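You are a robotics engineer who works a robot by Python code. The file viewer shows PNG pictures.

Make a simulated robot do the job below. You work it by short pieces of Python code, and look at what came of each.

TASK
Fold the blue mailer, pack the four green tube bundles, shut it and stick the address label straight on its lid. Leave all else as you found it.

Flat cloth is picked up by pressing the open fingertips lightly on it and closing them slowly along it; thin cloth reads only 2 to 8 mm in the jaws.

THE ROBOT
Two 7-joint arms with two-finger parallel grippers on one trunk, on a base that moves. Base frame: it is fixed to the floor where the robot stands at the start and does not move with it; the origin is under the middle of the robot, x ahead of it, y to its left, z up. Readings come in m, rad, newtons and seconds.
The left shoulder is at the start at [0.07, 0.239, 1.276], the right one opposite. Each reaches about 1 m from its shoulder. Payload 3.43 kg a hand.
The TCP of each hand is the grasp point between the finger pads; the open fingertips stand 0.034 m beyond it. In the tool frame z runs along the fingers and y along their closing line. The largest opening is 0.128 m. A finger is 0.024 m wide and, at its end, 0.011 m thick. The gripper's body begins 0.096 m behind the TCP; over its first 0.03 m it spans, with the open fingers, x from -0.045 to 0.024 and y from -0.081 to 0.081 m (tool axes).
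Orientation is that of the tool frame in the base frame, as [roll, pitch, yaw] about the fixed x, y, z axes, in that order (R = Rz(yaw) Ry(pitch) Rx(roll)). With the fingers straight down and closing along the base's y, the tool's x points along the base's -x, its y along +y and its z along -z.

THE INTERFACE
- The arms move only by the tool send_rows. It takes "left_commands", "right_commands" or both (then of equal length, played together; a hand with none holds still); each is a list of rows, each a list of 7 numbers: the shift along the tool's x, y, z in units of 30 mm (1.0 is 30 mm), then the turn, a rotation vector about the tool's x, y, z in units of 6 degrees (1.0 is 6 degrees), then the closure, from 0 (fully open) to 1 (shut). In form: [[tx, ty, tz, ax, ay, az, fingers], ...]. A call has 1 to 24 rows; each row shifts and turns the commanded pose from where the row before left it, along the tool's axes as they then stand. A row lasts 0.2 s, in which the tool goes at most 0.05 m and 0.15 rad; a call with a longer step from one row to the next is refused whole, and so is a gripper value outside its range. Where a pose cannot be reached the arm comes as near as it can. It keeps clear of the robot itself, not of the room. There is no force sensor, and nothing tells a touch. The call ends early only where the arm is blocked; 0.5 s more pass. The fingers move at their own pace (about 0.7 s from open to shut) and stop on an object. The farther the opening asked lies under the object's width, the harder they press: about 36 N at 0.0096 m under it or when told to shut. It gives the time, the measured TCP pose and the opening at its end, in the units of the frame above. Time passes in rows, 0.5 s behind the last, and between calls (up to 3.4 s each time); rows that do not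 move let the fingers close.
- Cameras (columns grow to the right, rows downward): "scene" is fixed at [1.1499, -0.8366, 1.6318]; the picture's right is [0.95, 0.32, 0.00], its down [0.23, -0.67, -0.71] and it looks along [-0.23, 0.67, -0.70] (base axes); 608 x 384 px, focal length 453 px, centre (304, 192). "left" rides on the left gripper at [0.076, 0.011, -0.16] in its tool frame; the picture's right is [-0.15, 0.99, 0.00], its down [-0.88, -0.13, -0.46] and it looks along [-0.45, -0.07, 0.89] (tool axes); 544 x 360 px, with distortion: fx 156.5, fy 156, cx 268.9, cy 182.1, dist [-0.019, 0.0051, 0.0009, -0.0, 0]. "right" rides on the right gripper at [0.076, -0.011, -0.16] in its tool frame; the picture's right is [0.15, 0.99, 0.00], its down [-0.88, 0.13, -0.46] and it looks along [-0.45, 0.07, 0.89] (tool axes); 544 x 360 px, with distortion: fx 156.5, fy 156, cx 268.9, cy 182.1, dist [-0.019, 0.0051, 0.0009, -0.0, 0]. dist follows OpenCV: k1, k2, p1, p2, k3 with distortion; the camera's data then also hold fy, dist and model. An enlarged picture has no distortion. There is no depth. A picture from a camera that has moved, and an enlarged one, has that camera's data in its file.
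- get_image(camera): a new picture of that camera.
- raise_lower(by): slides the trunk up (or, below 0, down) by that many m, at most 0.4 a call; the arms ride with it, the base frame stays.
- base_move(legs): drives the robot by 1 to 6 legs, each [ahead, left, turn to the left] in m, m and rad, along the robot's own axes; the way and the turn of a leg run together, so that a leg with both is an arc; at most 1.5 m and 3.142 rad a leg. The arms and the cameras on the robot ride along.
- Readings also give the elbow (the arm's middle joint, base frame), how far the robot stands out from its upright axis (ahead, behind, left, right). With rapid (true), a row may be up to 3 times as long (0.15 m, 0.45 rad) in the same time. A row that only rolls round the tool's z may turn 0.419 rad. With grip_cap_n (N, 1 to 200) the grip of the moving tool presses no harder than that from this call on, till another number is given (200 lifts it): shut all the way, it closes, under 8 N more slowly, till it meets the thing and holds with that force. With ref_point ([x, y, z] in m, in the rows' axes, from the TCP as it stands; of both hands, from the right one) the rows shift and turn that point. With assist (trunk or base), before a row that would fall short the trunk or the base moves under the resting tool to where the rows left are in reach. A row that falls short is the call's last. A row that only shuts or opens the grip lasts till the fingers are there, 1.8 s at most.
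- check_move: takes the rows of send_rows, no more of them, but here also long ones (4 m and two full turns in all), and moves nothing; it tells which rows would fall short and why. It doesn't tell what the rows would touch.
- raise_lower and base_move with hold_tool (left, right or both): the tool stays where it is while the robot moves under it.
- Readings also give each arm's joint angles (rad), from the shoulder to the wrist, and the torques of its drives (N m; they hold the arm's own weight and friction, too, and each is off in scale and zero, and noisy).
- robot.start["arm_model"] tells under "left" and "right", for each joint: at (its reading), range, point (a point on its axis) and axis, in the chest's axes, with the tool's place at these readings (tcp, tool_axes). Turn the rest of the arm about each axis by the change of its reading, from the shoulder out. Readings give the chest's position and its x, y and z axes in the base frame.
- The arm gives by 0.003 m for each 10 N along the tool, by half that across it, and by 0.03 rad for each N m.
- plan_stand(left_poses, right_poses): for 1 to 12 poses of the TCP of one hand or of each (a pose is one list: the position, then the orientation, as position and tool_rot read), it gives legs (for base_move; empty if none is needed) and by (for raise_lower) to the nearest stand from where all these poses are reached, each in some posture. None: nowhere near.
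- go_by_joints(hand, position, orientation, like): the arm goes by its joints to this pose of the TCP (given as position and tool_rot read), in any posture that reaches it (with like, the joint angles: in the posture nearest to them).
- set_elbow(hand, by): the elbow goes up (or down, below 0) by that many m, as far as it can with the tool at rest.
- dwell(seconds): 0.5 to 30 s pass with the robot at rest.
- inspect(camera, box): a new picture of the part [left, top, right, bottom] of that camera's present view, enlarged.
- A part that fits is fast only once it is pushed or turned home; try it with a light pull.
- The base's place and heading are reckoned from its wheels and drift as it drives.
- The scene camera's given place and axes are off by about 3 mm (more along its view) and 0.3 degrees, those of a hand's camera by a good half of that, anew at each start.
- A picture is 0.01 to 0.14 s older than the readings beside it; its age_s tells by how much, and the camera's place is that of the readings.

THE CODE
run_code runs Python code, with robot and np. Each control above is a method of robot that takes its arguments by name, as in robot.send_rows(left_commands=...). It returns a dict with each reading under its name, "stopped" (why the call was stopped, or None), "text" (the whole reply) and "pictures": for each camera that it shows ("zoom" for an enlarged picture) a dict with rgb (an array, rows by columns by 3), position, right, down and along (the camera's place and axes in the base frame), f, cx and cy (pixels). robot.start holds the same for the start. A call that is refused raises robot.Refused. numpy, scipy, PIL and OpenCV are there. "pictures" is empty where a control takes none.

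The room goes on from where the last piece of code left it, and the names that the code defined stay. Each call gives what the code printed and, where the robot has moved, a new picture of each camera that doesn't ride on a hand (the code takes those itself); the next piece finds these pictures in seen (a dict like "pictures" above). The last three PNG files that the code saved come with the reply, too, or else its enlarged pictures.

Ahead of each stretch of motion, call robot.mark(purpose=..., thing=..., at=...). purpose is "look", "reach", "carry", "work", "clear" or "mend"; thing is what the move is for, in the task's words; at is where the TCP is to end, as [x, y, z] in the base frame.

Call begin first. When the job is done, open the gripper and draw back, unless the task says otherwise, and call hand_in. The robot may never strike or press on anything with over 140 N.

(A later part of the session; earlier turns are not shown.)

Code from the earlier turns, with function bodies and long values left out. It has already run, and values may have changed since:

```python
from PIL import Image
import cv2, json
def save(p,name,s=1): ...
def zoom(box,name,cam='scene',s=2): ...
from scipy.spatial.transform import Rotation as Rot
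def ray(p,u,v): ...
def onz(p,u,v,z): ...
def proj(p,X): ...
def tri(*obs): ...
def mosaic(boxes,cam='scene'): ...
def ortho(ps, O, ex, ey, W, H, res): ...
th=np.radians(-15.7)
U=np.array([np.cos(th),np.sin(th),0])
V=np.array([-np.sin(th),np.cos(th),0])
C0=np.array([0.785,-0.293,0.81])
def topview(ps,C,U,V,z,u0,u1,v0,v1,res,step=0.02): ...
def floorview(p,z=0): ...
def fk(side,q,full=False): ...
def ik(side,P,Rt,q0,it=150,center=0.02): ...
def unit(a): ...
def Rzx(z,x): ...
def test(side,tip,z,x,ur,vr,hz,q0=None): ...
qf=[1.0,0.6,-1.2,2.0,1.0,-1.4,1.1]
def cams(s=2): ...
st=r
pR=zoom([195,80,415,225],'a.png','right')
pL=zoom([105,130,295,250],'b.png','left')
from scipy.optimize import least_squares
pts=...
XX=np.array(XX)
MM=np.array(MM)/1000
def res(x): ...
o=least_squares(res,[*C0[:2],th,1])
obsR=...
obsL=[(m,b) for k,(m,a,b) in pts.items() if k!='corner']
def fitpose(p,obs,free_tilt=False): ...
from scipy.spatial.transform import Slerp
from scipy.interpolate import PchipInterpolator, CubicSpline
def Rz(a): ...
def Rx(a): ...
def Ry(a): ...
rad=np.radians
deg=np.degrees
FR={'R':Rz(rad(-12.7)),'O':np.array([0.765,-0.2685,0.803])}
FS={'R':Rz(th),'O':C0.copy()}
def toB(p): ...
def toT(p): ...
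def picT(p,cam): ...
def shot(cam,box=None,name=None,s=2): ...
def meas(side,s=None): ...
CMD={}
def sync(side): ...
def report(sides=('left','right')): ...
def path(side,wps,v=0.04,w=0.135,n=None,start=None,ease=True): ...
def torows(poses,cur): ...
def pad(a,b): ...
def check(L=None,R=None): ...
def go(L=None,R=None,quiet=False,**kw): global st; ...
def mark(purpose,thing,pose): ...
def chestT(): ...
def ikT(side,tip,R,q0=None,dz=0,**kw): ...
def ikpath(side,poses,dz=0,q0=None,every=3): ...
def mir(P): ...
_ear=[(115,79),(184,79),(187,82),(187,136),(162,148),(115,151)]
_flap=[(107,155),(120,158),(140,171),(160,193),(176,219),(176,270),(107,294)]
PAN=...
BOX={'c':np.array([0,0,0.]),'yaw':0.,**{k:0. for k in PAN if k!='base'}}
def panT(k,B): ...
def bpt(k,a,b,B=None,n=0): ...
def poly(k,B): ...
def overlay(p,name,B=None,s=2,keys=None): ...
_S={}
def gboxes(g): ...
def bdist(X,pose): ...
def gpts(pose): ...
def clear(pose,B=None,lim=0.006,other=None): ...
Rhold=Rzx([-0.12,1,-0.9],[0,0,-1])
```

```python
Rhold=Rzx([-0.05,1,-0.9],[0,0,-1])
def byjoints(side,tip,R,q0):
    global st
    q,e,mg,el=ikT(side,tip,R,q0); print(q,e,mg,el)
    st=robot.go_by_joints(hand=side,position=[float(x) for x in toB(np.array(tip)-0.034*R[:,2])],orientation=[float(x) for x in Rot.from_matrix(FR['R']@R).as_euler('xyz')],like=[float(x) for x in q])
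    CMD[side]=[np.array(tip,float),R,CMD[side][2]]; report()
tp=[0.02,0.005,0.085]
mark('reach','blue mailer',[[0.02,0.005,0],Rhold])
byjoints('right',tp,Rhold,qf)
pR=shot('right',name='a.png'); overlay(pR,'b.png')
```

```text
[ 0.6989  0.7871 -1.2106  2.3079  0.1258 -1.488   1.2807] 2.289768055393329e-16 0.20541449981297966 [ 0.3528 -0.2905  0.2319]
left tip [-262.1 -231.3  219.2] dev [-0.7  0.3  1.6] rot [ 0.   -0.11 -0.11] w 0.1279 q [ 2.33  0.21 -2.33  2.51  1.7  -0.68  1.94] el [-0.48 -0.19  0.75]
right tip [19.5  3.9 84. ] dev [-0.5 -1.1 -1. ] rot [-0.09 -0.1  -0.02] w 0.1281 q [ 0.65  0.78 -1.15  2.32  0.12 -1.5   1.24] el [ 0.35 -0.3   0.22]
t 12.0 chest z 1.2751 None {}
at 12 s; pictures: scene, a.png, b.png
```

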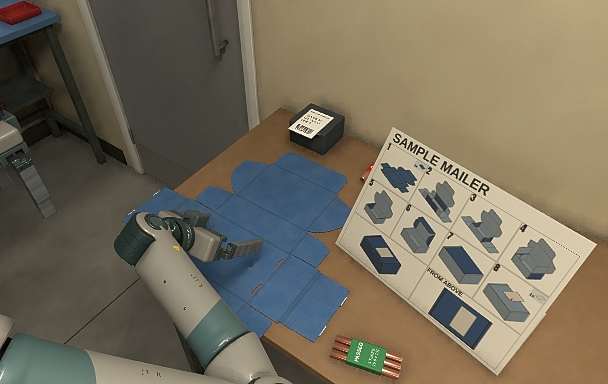

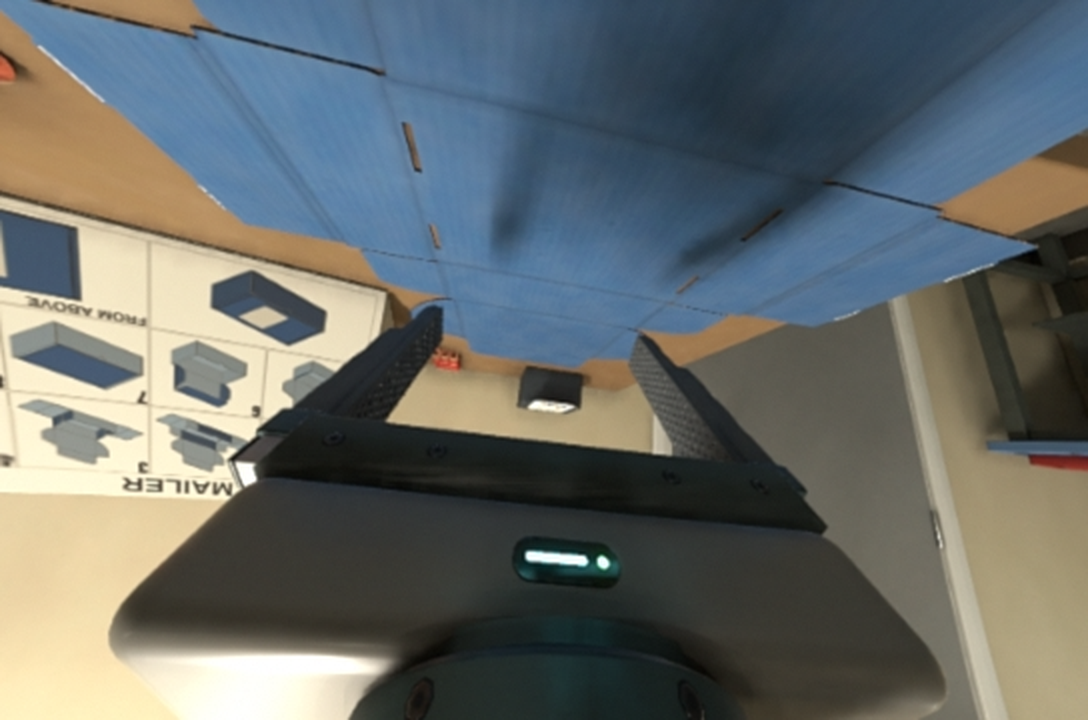

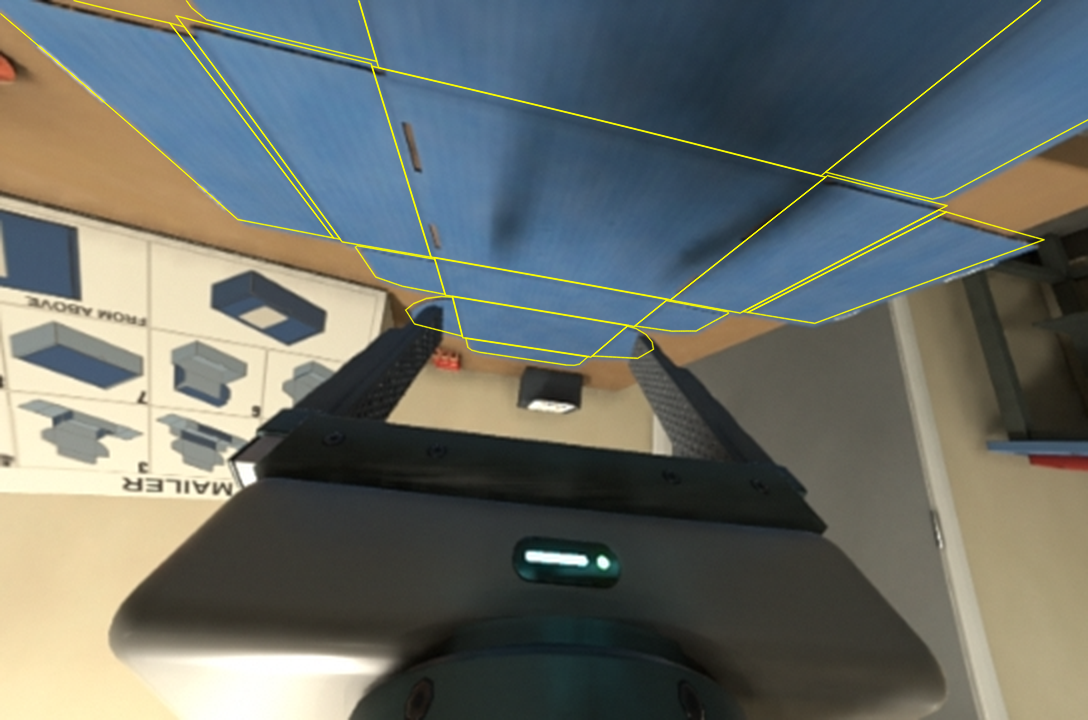

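```python
def fitbox(obs,free,B=None,verbose=True):
    """obs: list of (picture, panel, a, b, U, V[,scale]) with U,V in the saved picture's pixels"""
    B=dict(B or BOX)
    def mk(x):
        b=dict(B); b['c']=np.array(B['c'],float)
        for k,val in zip(free,x):
            if k in('u','v','z'): b['c']['uvz'.index(k)]=val/1000
            else: b[k]=val
        return b
    def res(x):
        b=mk(x); return np.concatenate([proj(o[0],bpt(o[1],o[2],o[3],b))[0]-np.array(o[4:6])/(o[6] if len(o)>6 else 2) for o in obs])
    x0=[B['c']['uvz'.index(k)]*1000 if k in('u','v','z') else B.get(k,0.) for k in free]
    o=least_squares(res,x0)
    if verbose: print(dict(zip(free,np.round(o.x,1).tolist())),'res',np.round(np.linalg.norm(o.fun.reshape(-1,2),axis=1),1))
    return mk(o.x)
ob=[(pR,'base',*m,*a) for m,a in [((114.5,-78),(384,72)),((-115.5,-78.5),(824,182)),((111.3,-56),(406,122)),((111.3,-25),(418,171)),((196.5,-78),(193,26)),((-196.5,-78.5),(943,210)),((-279,-71),(1037,243)),((114.5,77),(440,262)),((-279,69.5),(812,326)),((278,69.5),(244,224)),((-112,-56),(780,210)),((-112,-25),(744,239))]]
fitbox(ob,['u','v','z','yaw']);fitbox(ob,['u','v','z','yaw','rx','ry'])
a=shot('right',[195,135,350,200],'a.png')
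```

```text
{'u': -2.6, 'v': 3.7, 'z': 0.0, 'yaw': -0.1} res [2.1 1.2 0.3 0.4 1.4 0.5 1.  1.1 1.1 0.8 1.1 1. ]
{'u': -2.5, 'v': 3.7, 'z': 0.5, 'yaw': -0.0, 'rx': 0.6, 'ry': 0.1} res [2.  1.5 0.2 0.3 1.  0.4 1.  1.  1.2 0.4 1.1 1.1]
at 12 s; pictures: a.png
```

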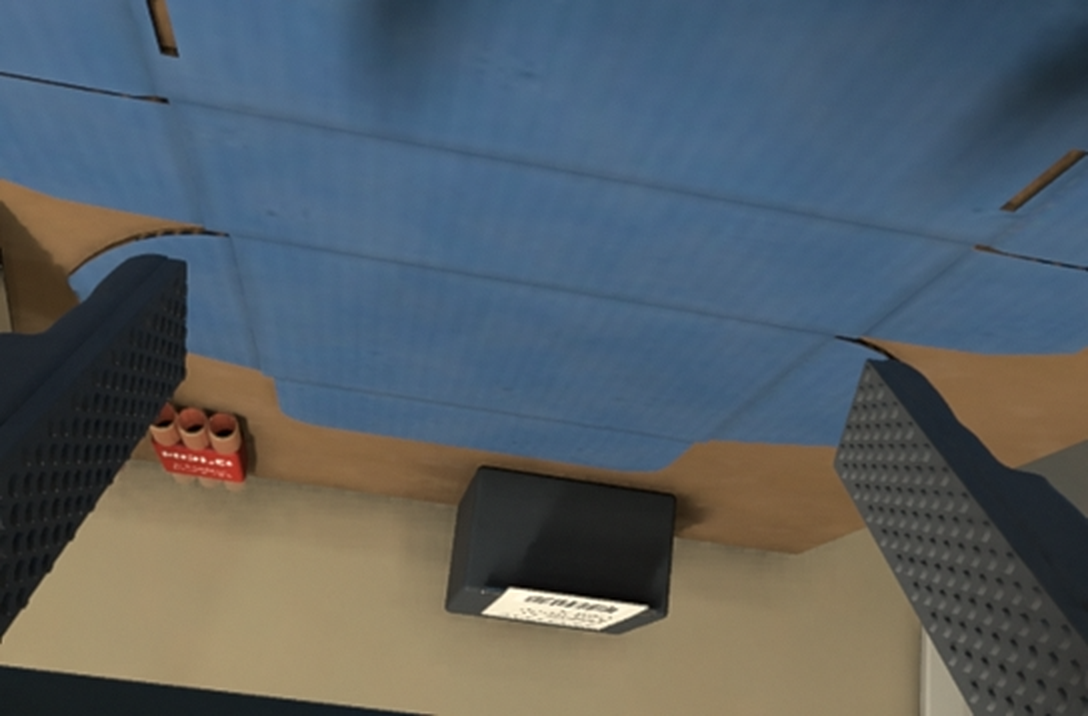

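```python
BOX['c']=np.array([-0.0025,0.0037,0])
LOG=[]
def keep(): LOG.append({k:v for k,v in st.items() if k not in('pictures','text')})
keep()
_rep=report
def report(sides=('left','right')): keep(); _rep(sides)
def dforce(side,a,b):
    q=np.array(b[side+'_joint angles']); p,R,pts,axs=fk(side,q,True); tip=p+0.034*R[:,2]
    J=np.cross(axs,tip-pts); dt=np.array(b[side+'_joint torques'])-np.array(a[side+'_joint torques'])
    return chestT()[1]@np.linalg.lstsq(J,dt,rcond=None)[0],dt
Rp=path('right',[([0.012,0.015,0.025],None,0.10,0.03),([0.012,0.015,0.005],None,0.10,0.008)])
mark('reach','blue mailer',Rp[-1])
go(R=Rp); print(dforce('right',LOG[-2],LOG[-1]))
def view(cam,name,box=None,ov=False,B=None,keys=None):
    p=shot(cam,box)
    if cam!='scene':   # turn the picture upright
        p=dict(p); h,w=p['rgb'].shape[:2]; p['rgb']=p['rgb'][::-1,::-1].copy(); p['right']=-p['right']; p['down']=-p['down']; p['cx']=w-p['cx']; p['cy']=h-p['cy']
        if p.get('dist') is not None: d=np.array(p['dist']); d[2:4]*=-1; p['dist']=d
    if ov: overlay(p,name,B,keys=keys)
    else: save(p,name,2)
    return p
pR=view('right','a.png'); a=view('right','b.png',[200,130,340,215])
```

```text
left tip [-262.  -233.6  218.2] dev [-0.6 -1.9  0.6] rot [ 0.   -0.11 -0.11] w 0.1279 q [ 2.33  0.21 -2.33  2.5   1.69 -0.68  1.94] el [-0.48 -0.19  0.75]
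right tip [11.3 13.8  8.8] dev [-0.7 -1.2  3.8] rot [0.25 0.04 0.05] w 0.1001 q [ 0.56  0.73 -1.19  2.14 -0.02 -1.34  1.26] el [ 0.33 -0.32  0.19]
t 13.4 chest z 1.2763 None {"right joints allow a turn about the tool's z of": [2.967, -5.236]}
(array([-1.7375, -0.7915, -7.6369]), array([-4.34, -0.9 , -3.54, -1.57,  1.35, -0.22, -0.01]))
at 13 s; pictures: scene, a.png, b.png
```

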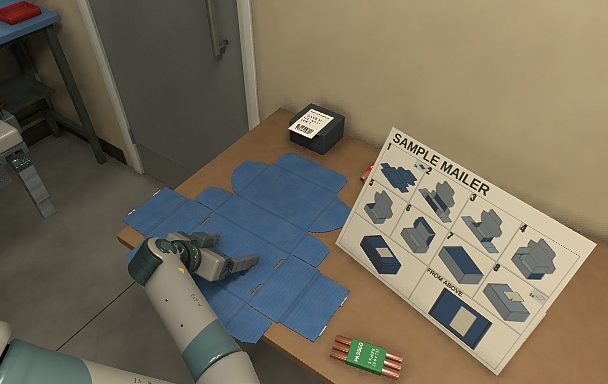

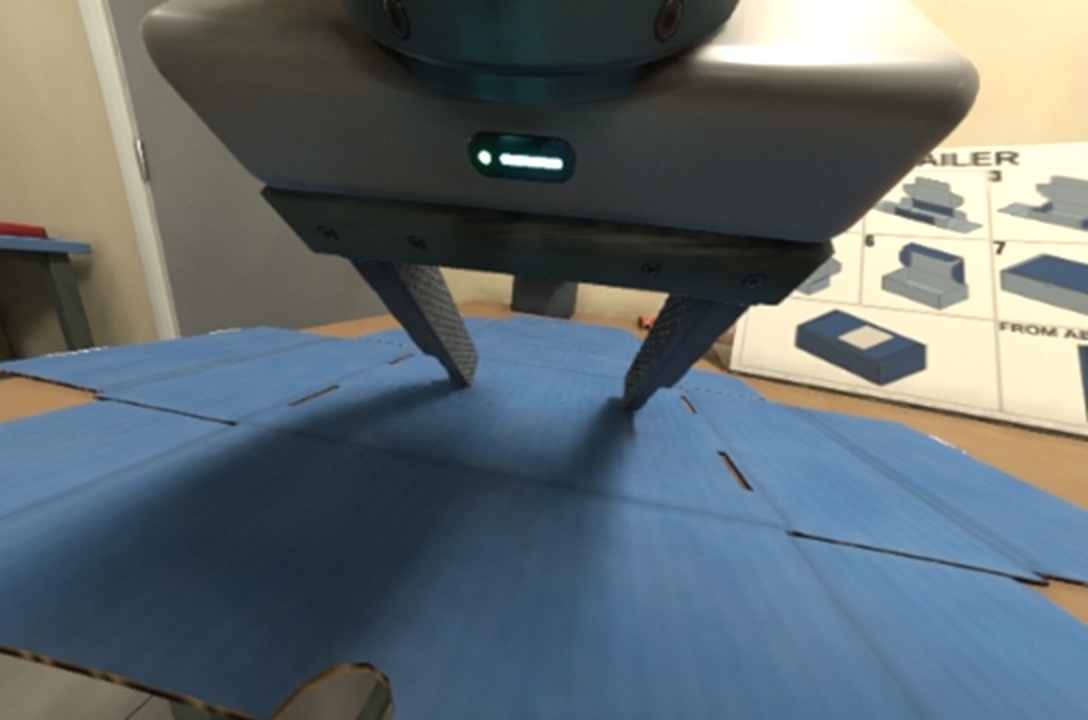

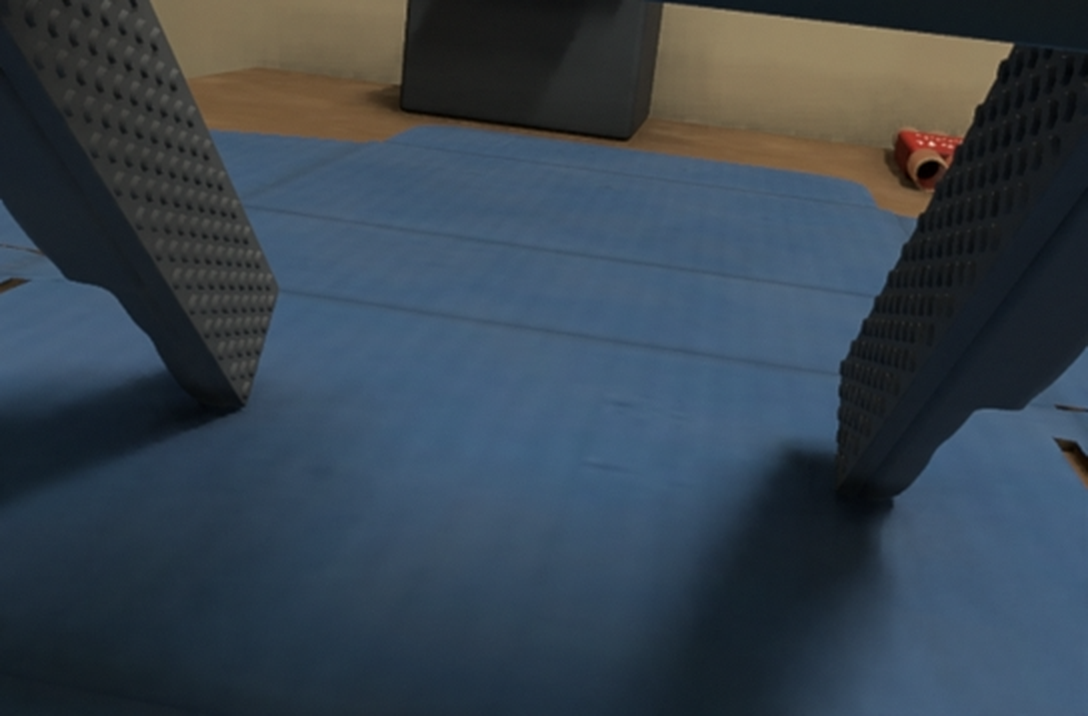

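```python
Lh=Rzx([1,0.08,-0.15],[0,-1,0])
Rp=path('right',[(CMD['right'][0]+[-0.165,-0.064,0],None,None,0.022)])
Lp=path('left',[([-0.36,0.03,0.14],Rzx([1,0.1,-0.9],[0,-1,0]),0.02),([-0.385,0.105,-0.02],Lh,0.0)])
print(len(Rp),len(Lp))
Lq=Lp+path('left',[([-0.27,0.105,-0.02],Lh,0)],start=Lp[-1])
ikpath('left',Lq); ikpath('left',Lq,dz=-0.08)
check(L=Lq); check(R=Rp)
```

```text
10 14
0 [ 2.23  0.35 -2.28  2.46  1.67 -0.79  1.85] 0.0 0.05 [-0.54 -0.18  0.71]
3 [ 1.88  0.85 -2.05  2.2   1.69 -0.89  1.27] 0.0 0.32 [-0.71 -0.22  0.55]
6 [ 1.48  0.99 -1.74  1.84  1.98 -0.83  0.64] 0.0 0.67 [-0.75 -0.25  0.44]
9 [ 1.03  0.9  -1.33  1.4   2.34 -0.96  0.05] 0.0 0.52 [-0.73 -0.26  0.33]
12 [ 0.85  0.44 -0.9   0.36  2.39 -1.56 -0.51] 0.0 0.32 [-0.57 -0.2   0.23]
13 [ 0.87  0.36 -0.83  0.16  2.35 -1.65 -0.61] 0.0221 0.12 [-0.54 -0.19  0.23]
14 [ 0.81  0.39 -0.75  0.35  2.3  -1.56 -0.52] 0.0192 0.31 [-0.55 -0.21  0.21]
15 [ 0.83  0.31 -0.69  0.26  2.22 -1.57 -0.55] 0.0059 0.23 [-0.52 -0.19  0.21]
17 [ 0.76  0.28 -0.6   0.44  2.12 -1.46 -0.45] 0.0 0.41 [-0.51 -0.21  0.19]
0 [ 2.38  0.44 -2.16  2.42  1.99 -0.91  1.63] 0.0 0.09 [-0.57 -0.23  0.67]
3 [ 2.    0.86 -1.95  2.19  1.87 -1.02  1.23] 0.0 0.33 [-0.72 -0.24  0.51]
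6 [ 1.61  1.01 -1.69  1.88  2.03 -0.94  0.72] 0.0 0.63 [-0.75 -0.26  0.4 ]
9 [ 1.17  0.96 -1.35  1.51  2.34 -0.98  0.19] 0.0 0.52 [-0.74 -0.26  0.29]
12 [ 0.82  0.64 -0.92  0.86  2.45 -1.36 -0.26] 0.0 0.41 [-0.65 -0.24  0.16]
15 [ 0.73  0.5  -0.69  0.82  2.27 -1.38 -0.23] 0.0 0.59 [-0.6  -0.24  0.12]
17 [ 0.68  0.43 -0.62  0.92  2.16 -1.3  -0.15] 0.0 0.7 [-0.57 -0.24  0.1 ]
left hand would fall short: row 14 (row 14: the arm is stretched; short by 0.017 m and 0.035 rad; another posture of the arm reaches the last pose; with assist the robot looks for a place from which the rows are in reach)
every row is in reach
at 13 s; pictures: scene
```

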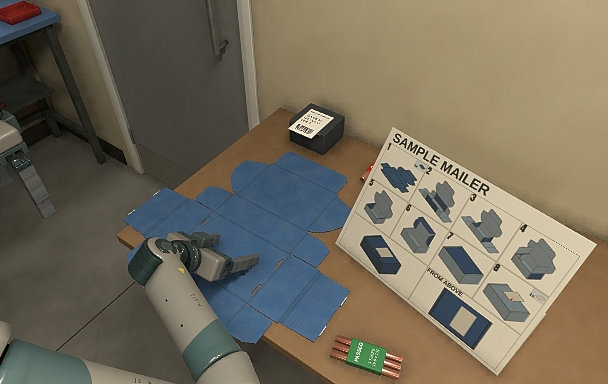

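```python
R0=CMD['right'][0].copy()
Lp=path('left',[([-0.36,0.03,0.15],Rzx([1,0.1,-0.9],[0,-1,0]),0.02),([-0.385,0.085,0.07],Rzx([1,0.08,-0.3],[0,-1,0]),0.0)])
Rp=path('right',[(R0+[-0.165,-0.064,0],None,None,0.022)],n=len(Lp))
print(len(Lp),len(Rp))
mark('carry','blue mailer',Rp[-1])
go(L=Lp[:4],R=Rp[:4])
pR=view('right','a.png')
```

```text
12 12
left tip [-315.7  -89.9  201.3] dev [-2.  -2.2  1.3] rot [ 0.3  -0.09 -0.1 ] w 0.0791 q [ 1.97  0.83 -2.15  2.21  1.71 -0.82  1.25] el [-0.71 -0.23  0.58]
right tip [-41.7  -6.3   8. ] dev [-1.2 -0.9  3. ] rot [ 0.25 -0.01  0.06] w 0.1001 q [ 0.55  0.61 -1.24  2.16 -0.09 -1.46  1.28] el [ 0.29 -0.31  0.16]
t 15.6 chest z 1.276 None {"left joints allow a turn about the tool's z of": [4.189, -1.92], "right joints allow a turn about the tool's z of": [2.967, -5.411]}
at 16 s; pictures: scene, a.png
```

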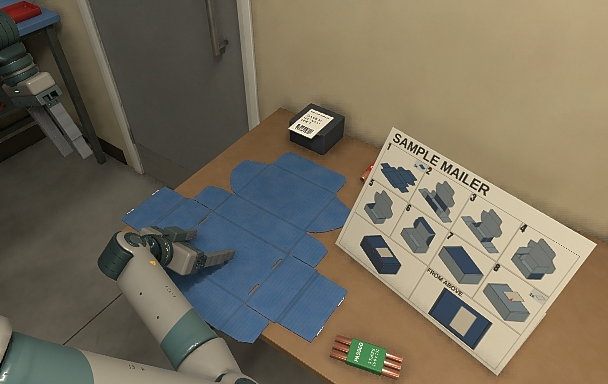

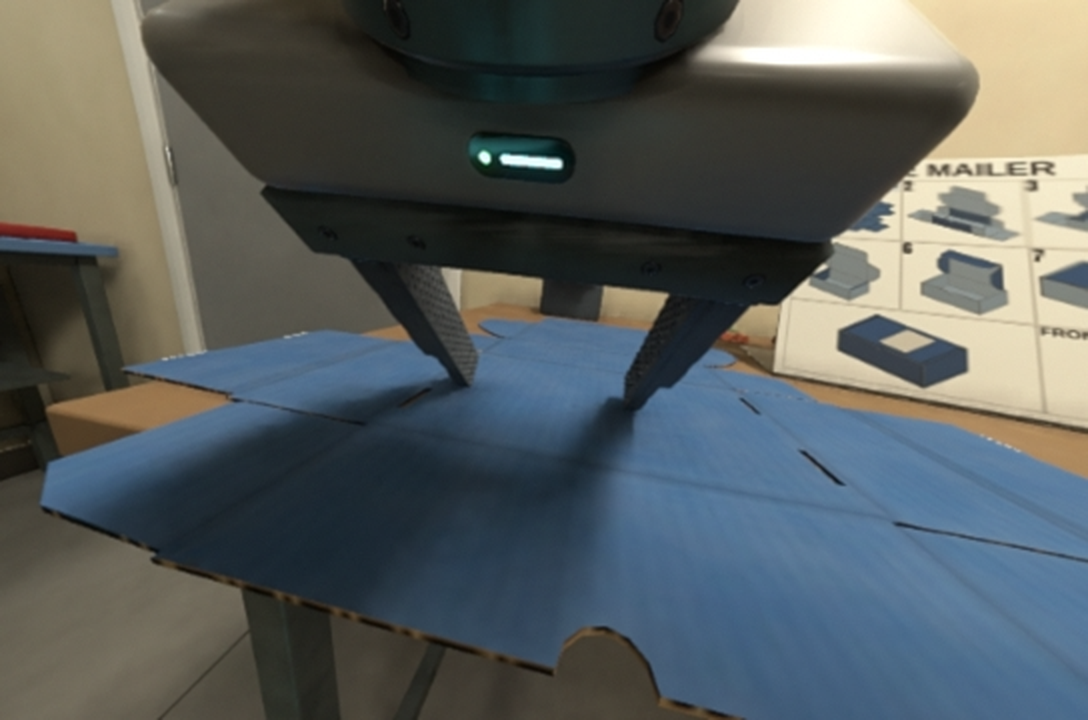

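```python
ob=[(pR,'base',*m,*a) for m,a in [((114.5,-78),(895,523)),((-115.5,-78.5),(364,424)),((111.3,-56),(843,485)),((111.3,-25),(803,451)),((111.3,24.5),(760,413)),((111.3,55),(742,398)),((-196.5,-78.5),(230,400)),((-279,-71),(122,371)),((-112,-56),(400,407)),((-112,-25),(430,390)),((-115,-154),(153,557)),((-187,-136),(42,507))]]
BOX=fitbox(ob,['u','v','z','yaw']); print(BOX['c'])
BOX['c'][2]=0
Rpush=Rzx([0,1,-0.9],[0,0,-1]); el_=np.arctan(0.9)
def frontK(phi,u=0.0,r=0.0575,R=Rpush):
    h=bpt('base',0,-76.5); d=np.array([0,-np.cos(rad(phi)),np.sin(rad(phi))]); n=np.array([0,-np.sin(rad(phi)),-np.cos(rad(phi))])
    K=h+0.002*n+(0.0775*d+(0.0775-r)*R[:,2] if phi<deg(el_) else r*d)
    return K+0.012*R[:,0]+[u,0,0]
Ldown=Rzx([0,0,-1],[0,-1,0])
k0=frontK(-5)
Rp=path('right',[(CMD['right'][0]+[0.005,-0.03,0.025],None,None),([k0[0],-0.15,0.025],Rpush,None),(k0+[0,-0.033,0.012],None,None,0.03),(k0+[0,-0.02,-0.004],None,None,0.02),(k0,None,None,0.02)])
Lp=path('left',[([-0.14,0.01,0.13],Rzx([0.25,0,-1],[0,-1,0]),0.09),([-0.015,0.03,0.06],Ldown,0.1),([-0.012,0.03,0.02],Ldown,0.1,0.025)])
print(len(Rp),len(Lp))
Lq,Rq=pad(Lp,Rp)
for i,(a,b) in enumerate(zip(Lq,Rq)): print(i,np.round(b[0]*1000),clear(b,other=a),clear(a))
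check(L=Lp,R=Rp)
ikpath('right',Rp+[[frontK(f),Rpush,0.1] for f in range(0,131,15)])
```

```text
{'u': -4.8, 'v': 0.9, 'z': -1.5, 'yaw': 0.3} res [ 0.6  3.3  1.1  0.6  1.4  1.2  3.5  4.5  2.6  1.1  6.8 16.7]
[-0.0048  0.0009 -0.0015]
9 12
0 [-38. -20.  21.] [] []
1 [-31. -53.  30.] [] []
2 [-18. -95.  29.] [] []
3 [  -7. -134.   27.] [] []
4 [  -4. -159.   19.] [] []
5 [  -4. -177.  -10.] [] []
6 [  -4. -173.  -31.] [] []
7 [  -4. -156.  -34.] [] []
8 [  -4. -146.  -31.] [('front', 'f+tip', 6.0)] []
9 [  -4. -146.  -31.] [('front', 'f+tip', 6.0)] []
10 [  -4. -146.  -31.] [('front', 'f+tip', 6.0)] []
11 [  -4. -146.  -31.] [('front', 'f+tip', 6.0)] []
every row is in reach
0 [ 0.54  0.63 -1.23  2.21 -0.07 -1.5   1.27] 0.0 0.3 [ 0.3  -0.31  0.17]
3 [ 0.32  0.7  -1.25  2.46 -0.3  -1.65  1.29] 0.0 0.05 [ 0.32 -0.39  0.15]
6 [ 0.13  0.7  -1.24  2.37 -0.47 -1.51  1.32] 0.0 0.15 [ 0.32 -0.45  0.13]
9 [ 0.13  0.68 -1.14  2.35 -0.41 -1.49  1.26] 0.0 0.16 [ 0.32 -0.45  0.13]
12 [ 0.17  0.64 -1.03  2.46 -0.3  -1.6   1.12] 0.0 0.06 [ 0.3  -0.43  0.12]
15 [ 0.23  0.61 -0.94  2.43 -0.19 -1.61  1.05] 0.0 0.09 [ 0.29 -0.41  0.12]
17 [ 0.25  0.59 -0.9   2.35 -0.15 -1.56  1.03] 0.0 0.16 [ 0.29 -0.4   0.12]
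at 16 s; pictures: scene
```

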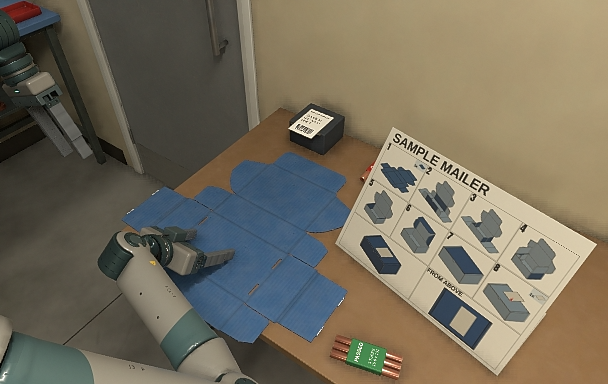

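```python
overlay(pR,'a.png')
a=view('scene','b.png',[110,140,370,350])
a=view('right','c.png',[130,130,544,260])
```

```text
at 16 s; pictures: a.png, b.png, c.png
```

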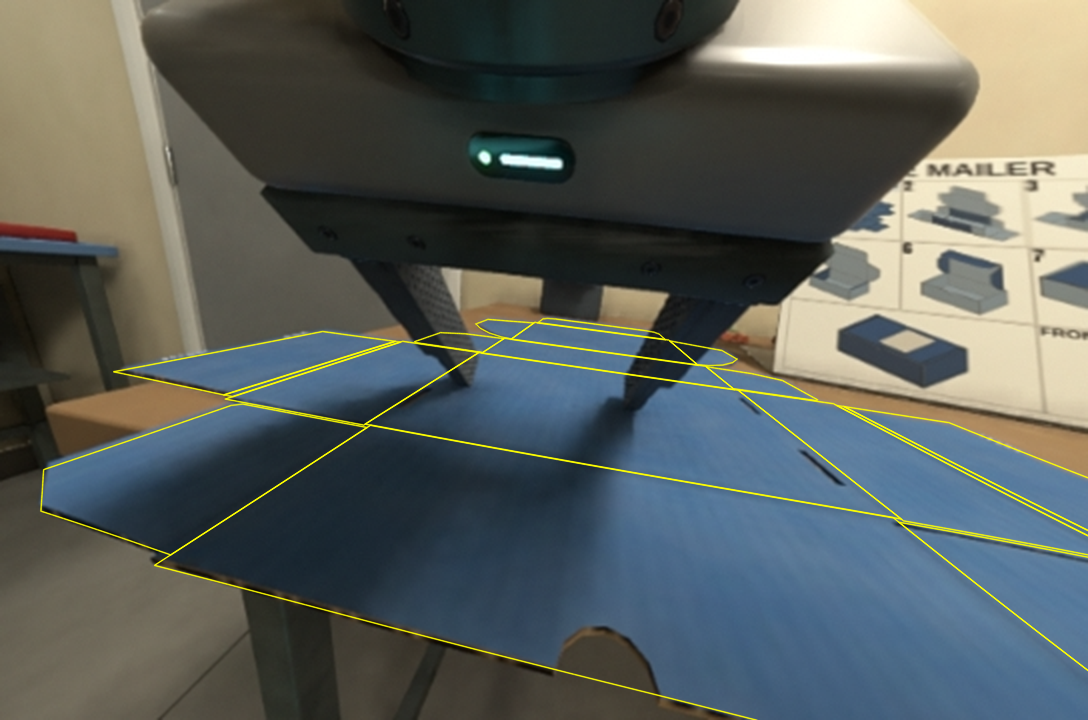

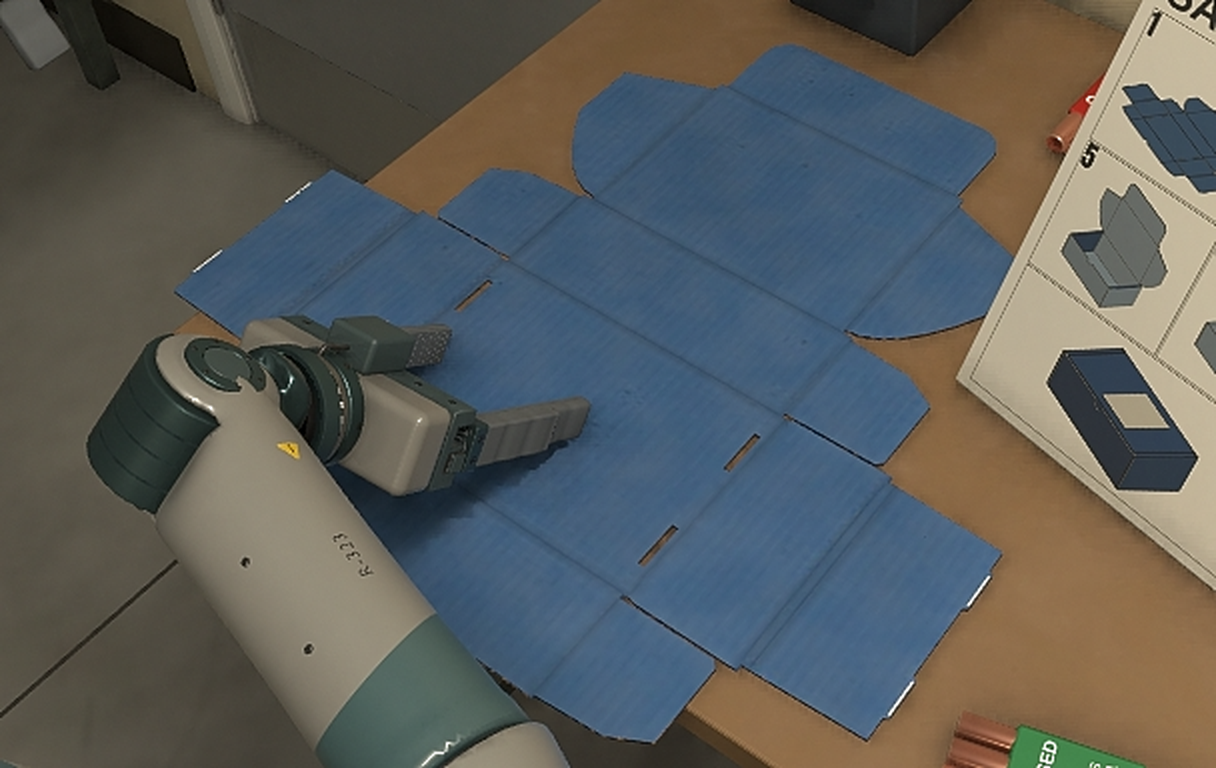

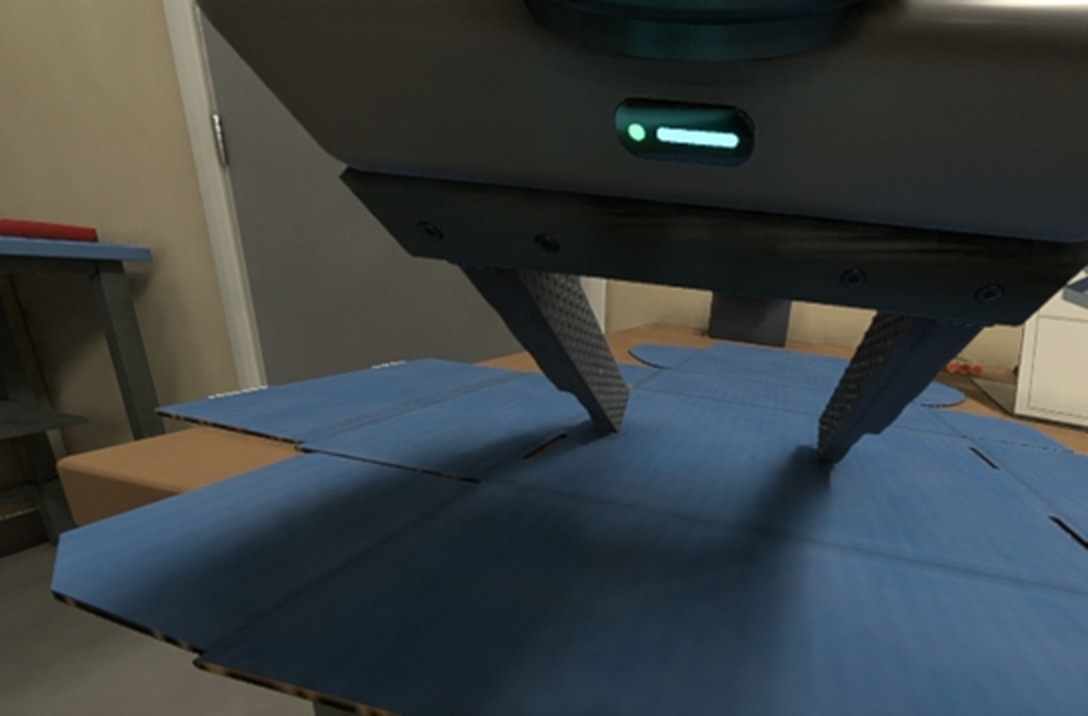

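```python
BOX['c']=np.array([-0.006,0.003,0]);BOX['yaw']=0.2
k0=frontK(-5)
Rp=path('right',[(CMD['right'][0]+[0.005,-0.03,0.025],None,None),([k0[0],-0.15,0.025],Rpush,None),(k0+[0,-0.033,0.012],None,None,0.03),(k0+[0,-0.02,-0.004],None,None,0.02),(k0,None,None,0.02)],n=12)
mark('reach','blue mailer front wall',Rp[-1])
go(L=Lp,R=Rp)
pL=view('left','a.png'); pR=view('right','b.png',ov=True)
```

```text
left tip [-12.3  27.   22.6] dev [-0.3 -3.   2.6] rot [0.06 0.21 0.03] w 0.0998 q [ 1.53 -0.22 -2.09  1.09  1.79 -1.1   1.25] el [-0.29 -0.1   0.44]
right tip [  -5.7 -145.2  -30.3] dev [ 0.  -1.5  0.7] rot [-0.17  0.18  0.16] w 0.1001 q [ 0.31  0.72 -1.38  2.34 -0.39 -1.56  1.42] el [ 0.33 -0.4   0.15]
t 19.3 chest z 1.2751 None {"left joints allow a turn about the tool's z of": [4.189, -1.745], "right joints allow a turn about the tool's z of": [2.793, -5.411]}
at 19 s; pictures: scene, a.png, b.png
```

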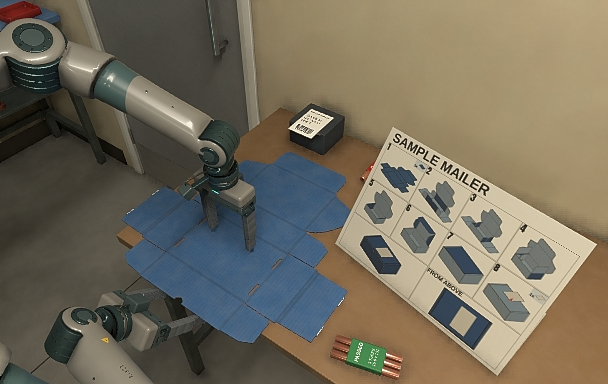

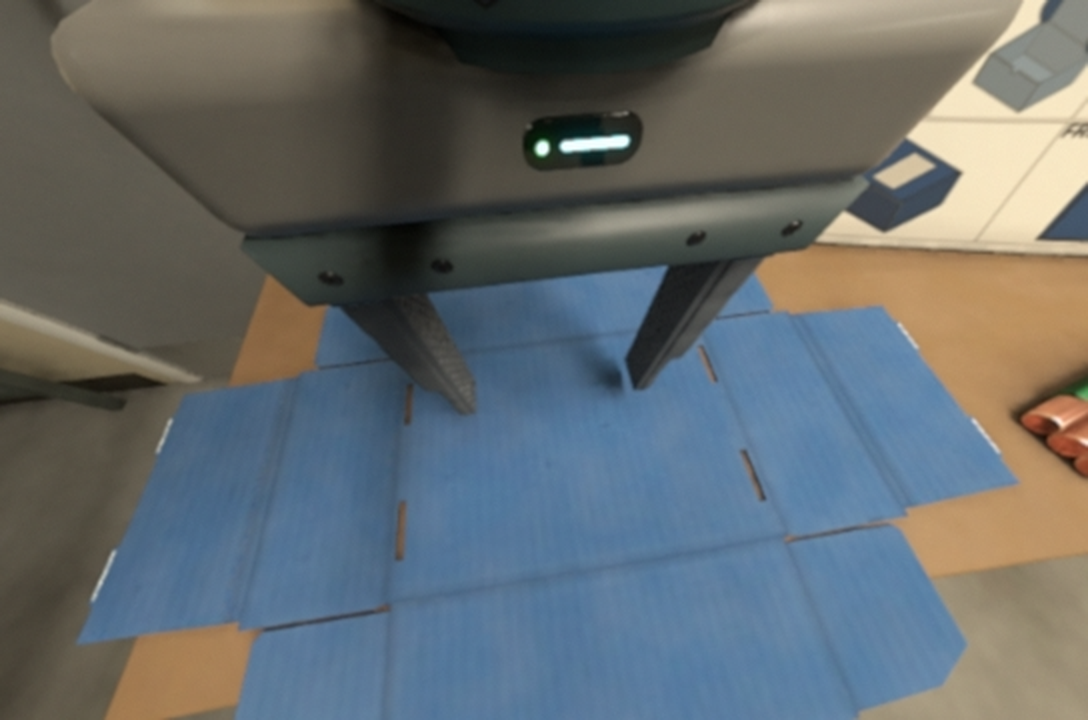

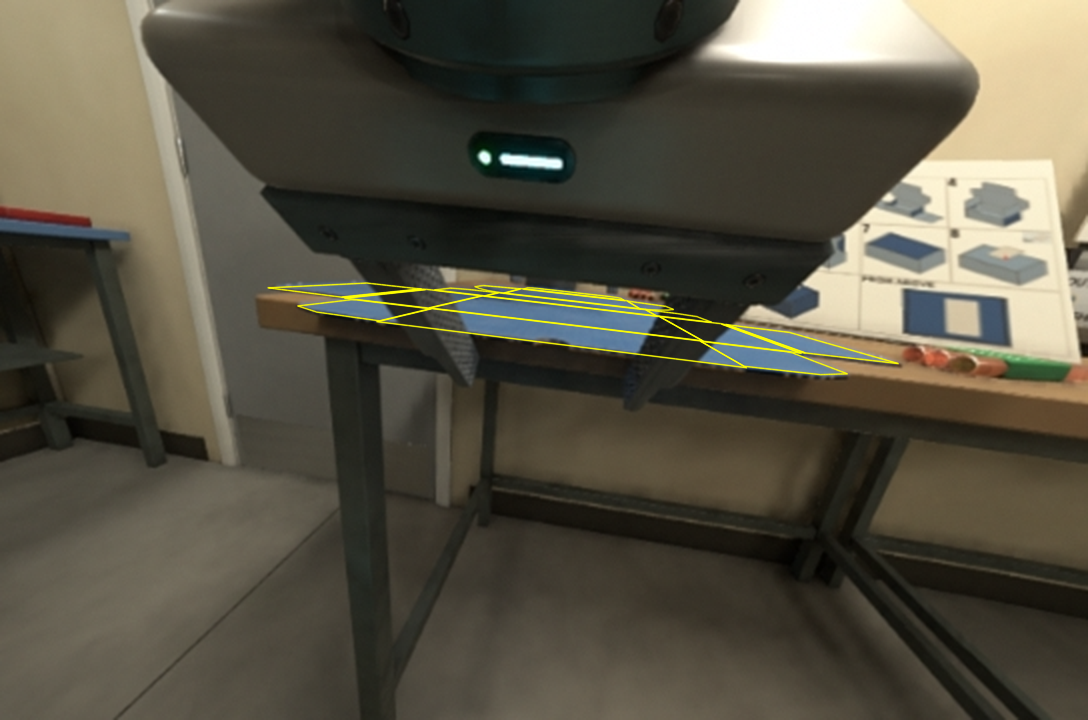

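```python
def resync(side,a=0.6):
    t,R=meas(side); c=CMD[side]
    CMD[side]=[c[0]+a*(t-c[0]),Rot.from_rotvec(a*Rot.from_matrix(R@c[1].T).as_rotvec()).as_matrix()@c[1],c[2]]
resync('left',0.75); resync('right',0.5)
ob=[(pL,'base',*m,*a) for m,a in [((114.5,-78),(786,540)),((-115.5,-78.5),(389,608)),((111.3,-56),(763,500)),((111.3,-25),(744,450)),((111.3,24.5),(716,381)),((111.3,55),(702,345)),((-196.5,-78.5),(240,630)),((196.5,-78),(907,515)),((278,-71),(1018,483)),((278,69.5),(882,306)),((-112,-56),(399,560)),((-112,-25),(403,502)),((-112,24.5),(408,424)),((-112,55),(410,384))]]
BL=fitbox(ob,['u','v','z','yaw'])
fitbox([(pL,'iwL',-278.5,-71,78,643),(pL,'iwL',-278.5,70,184,394)],['topL'],BL);
```

```text
{'u': -0.7, 'v': -1.2, 'z': 1.2, 'yaw': -0.5} res [1.3 1.1 0.3 0.5 0.6 0.9 1.7 0.9 0.3 0.6 0.9 0.5 0.1 0.4]
{'topL': -0.7} res [0.4 0.7]
at 19 s; pictures: none, as the robot has not moved
```

```python
OFF={'left':np.array([0.005,-0.004,0.001]),'right':np.zeros(3)}
Lp=path('left',[([-0.002,0.028,0.004],Ldown,0.1,0.02),([-0.002,0.028,-0.0035],Ldown,0.1,0.008)])
Rp=[CMD['right']]*len(Lp)+path('right',[(frontK(f),Rpush,None,0.013) for f in (10,25,42,57,72,87,101,115)])
mark('work','blue mailer front wall',Rp[-1])
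go(L=Lp,R=Rp); print(dforce('left',LOG[-2],LOG[-1]))
pL=view('left','a.png'); a=view('scene','b.png',[110,170,370,350])
```

```text
left tip [-1.8 30.3 -0.1] dev [0.2 2.3 3.4] rot [ 0.17  0.03 -0.09] w 0.1001 q [ 1.45 -0.23 -2.05  1.01  1.71 -1.13  1.23] el [-0.28 -0.11  0.41]
right tip [ -5.6 -60.1  44.2] dev [ 0.1 -1.   0.2] rot [-0.11 -0.1   0.2 ] w 0.1001 q [ 0.51  0.7  -1.23  2.38 -0.1  -1.63  1.31] el [ 0.32 -0.33  0.17]
t 22.8 chest z 1.2753 None {"left joints allow a turn about the tool's z of": [4.189, -1.745], "right joints allow a turn about the tool's z of": [2.967, -5.411]}
(array([ 2.5395, -2.849 , -7.5972]), array([-5.3 , -3.21, -1.45,  1.32,  0.64, -0.45,  0.05]))
at 23 s; pictures: scene, a.png, b.png
```

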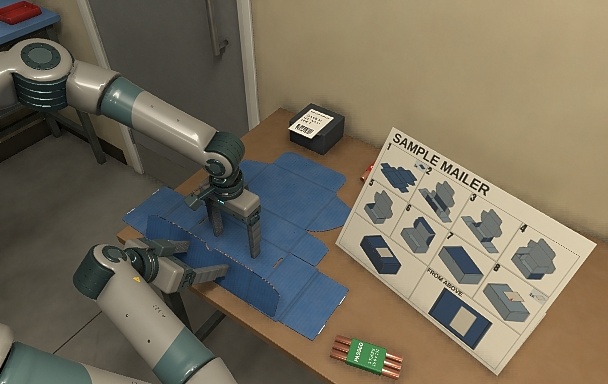

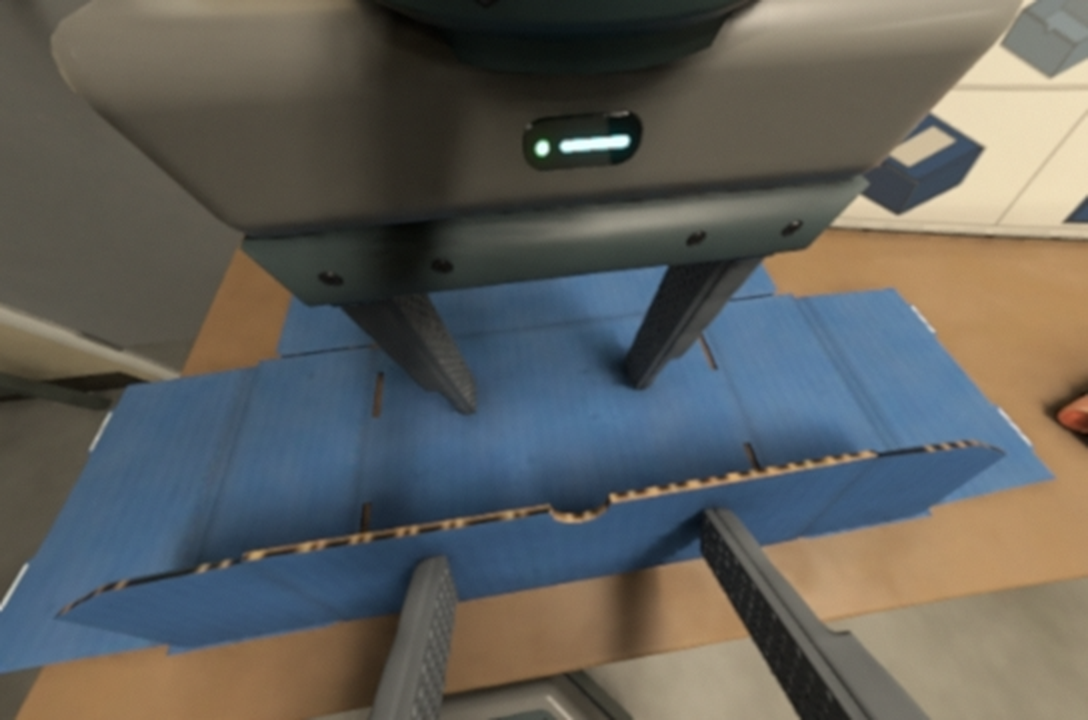

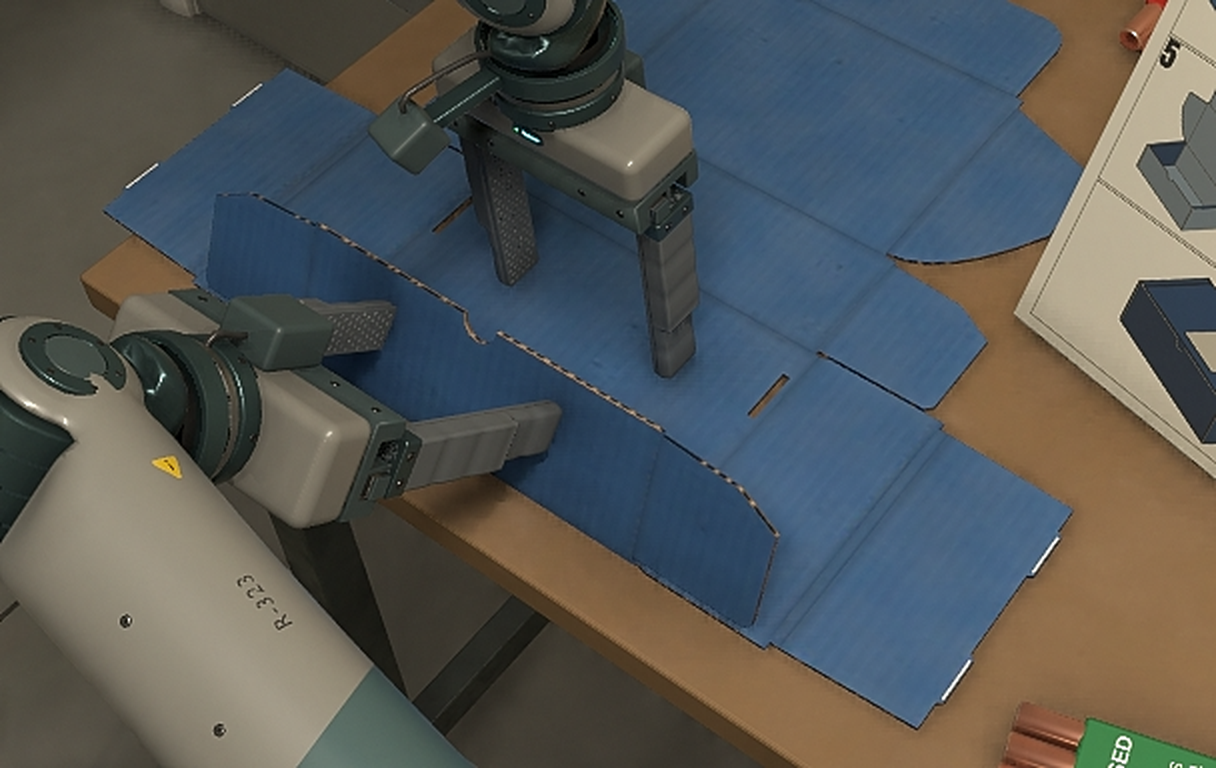

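```python
def rel(side,B=None):
    b=dict(B or BOX); b['c']=np.array(b['c'])+OFF[side]; return b
bo=lambda p,lst:[(p,'base',*m,*a) for m,a in lst]
ob=bo(pL,[((111.3,24.5),(717,369)),((111.3,-25),(747,443)),((278,-71),(1055,478)),((278,69.5),(893,288)),((-112,24.5),(377,417)),((-112,55),(381,372)),((-112,-25),(368,503)),((-278.5,70),(128,385)),((196.5,-78),(930,514)),((-196.5,-78.5),(170,655))])
BL=fitbox(ob,['u','v','z','yaw'])
fitbox([(pL,'front',-115,-154,243,553),(pL,'front',115,-154,877,452)],['front'],dict(BL,front=110))
Rp=path('right',[(frontK(f),Rpush,None,0.016) for f in (100,85,68)])
go(R=Rp)
pL=view('left','a.png')
```

```text
{'u': 0.9, 'v': -0.3, 'z': 2.2, 'yaw': 0.1} res [0.5 0.4 1.  0.8 0.3 0.5 0.6 0.6 1.3 0.9]
{'front': 115.3} res [0.7 1.7]
left tip [-1.9 29.7 -0.1] dev [0.1 1.7 3.4] rot [ 0.11  0.03 -0.09] w 0.1002 q [ 1.45 -0.23 -2.04  1.01  1.71 -1.13  1.23] el [-0.28 -0.11  0.41]
right tip [  -6.5 -105.2   42.9] dev [-0.7 -0.3 -0.8] rot [ 0.   -0.14  0.1 ] w 0.1001 q [ 0.44  0.7  -1.28  2.46 -0.21 -1.7   1.32] el [ 0.32 -0.35  0.16]
t 24.2 chest z 1.2752 None {"right joints allow a turn about the tool's z of": [2.967, -5.411]}
at 24 s; pictures: scene, a.png
```

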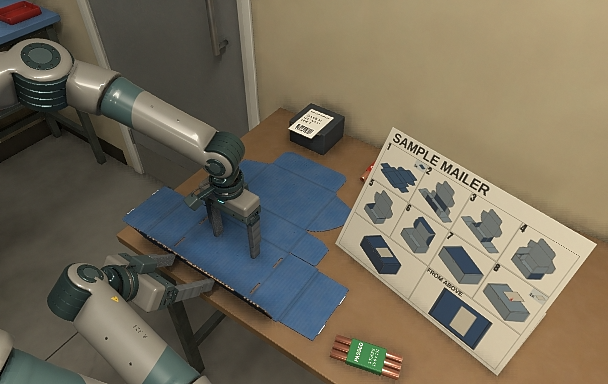

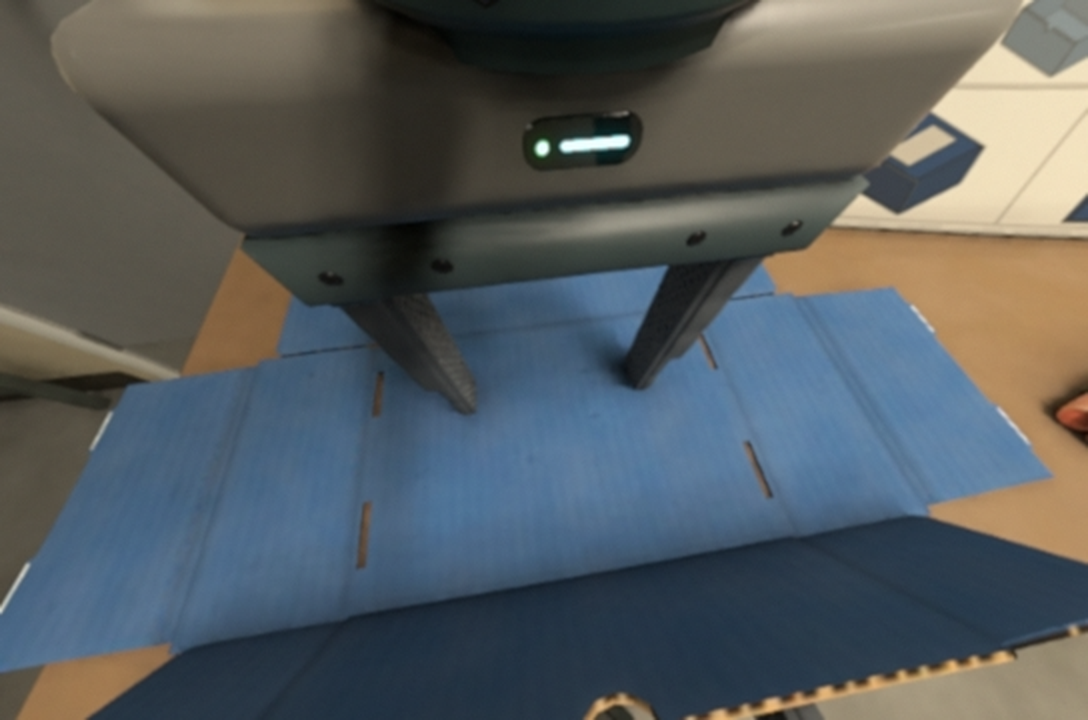

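```python
fitbox([(pL,'front',115,-154,1013,654),(pL,'front',0,-143.5,620,695)],['front'],dict(BL,front=80))
a=view('scene','b.png',[120,220,290,340]); a=view('right','c.png')
```

```text
{'front': 72.7} res [3.9 1.5]
at 24 s; pictures: b.png, c.png
```

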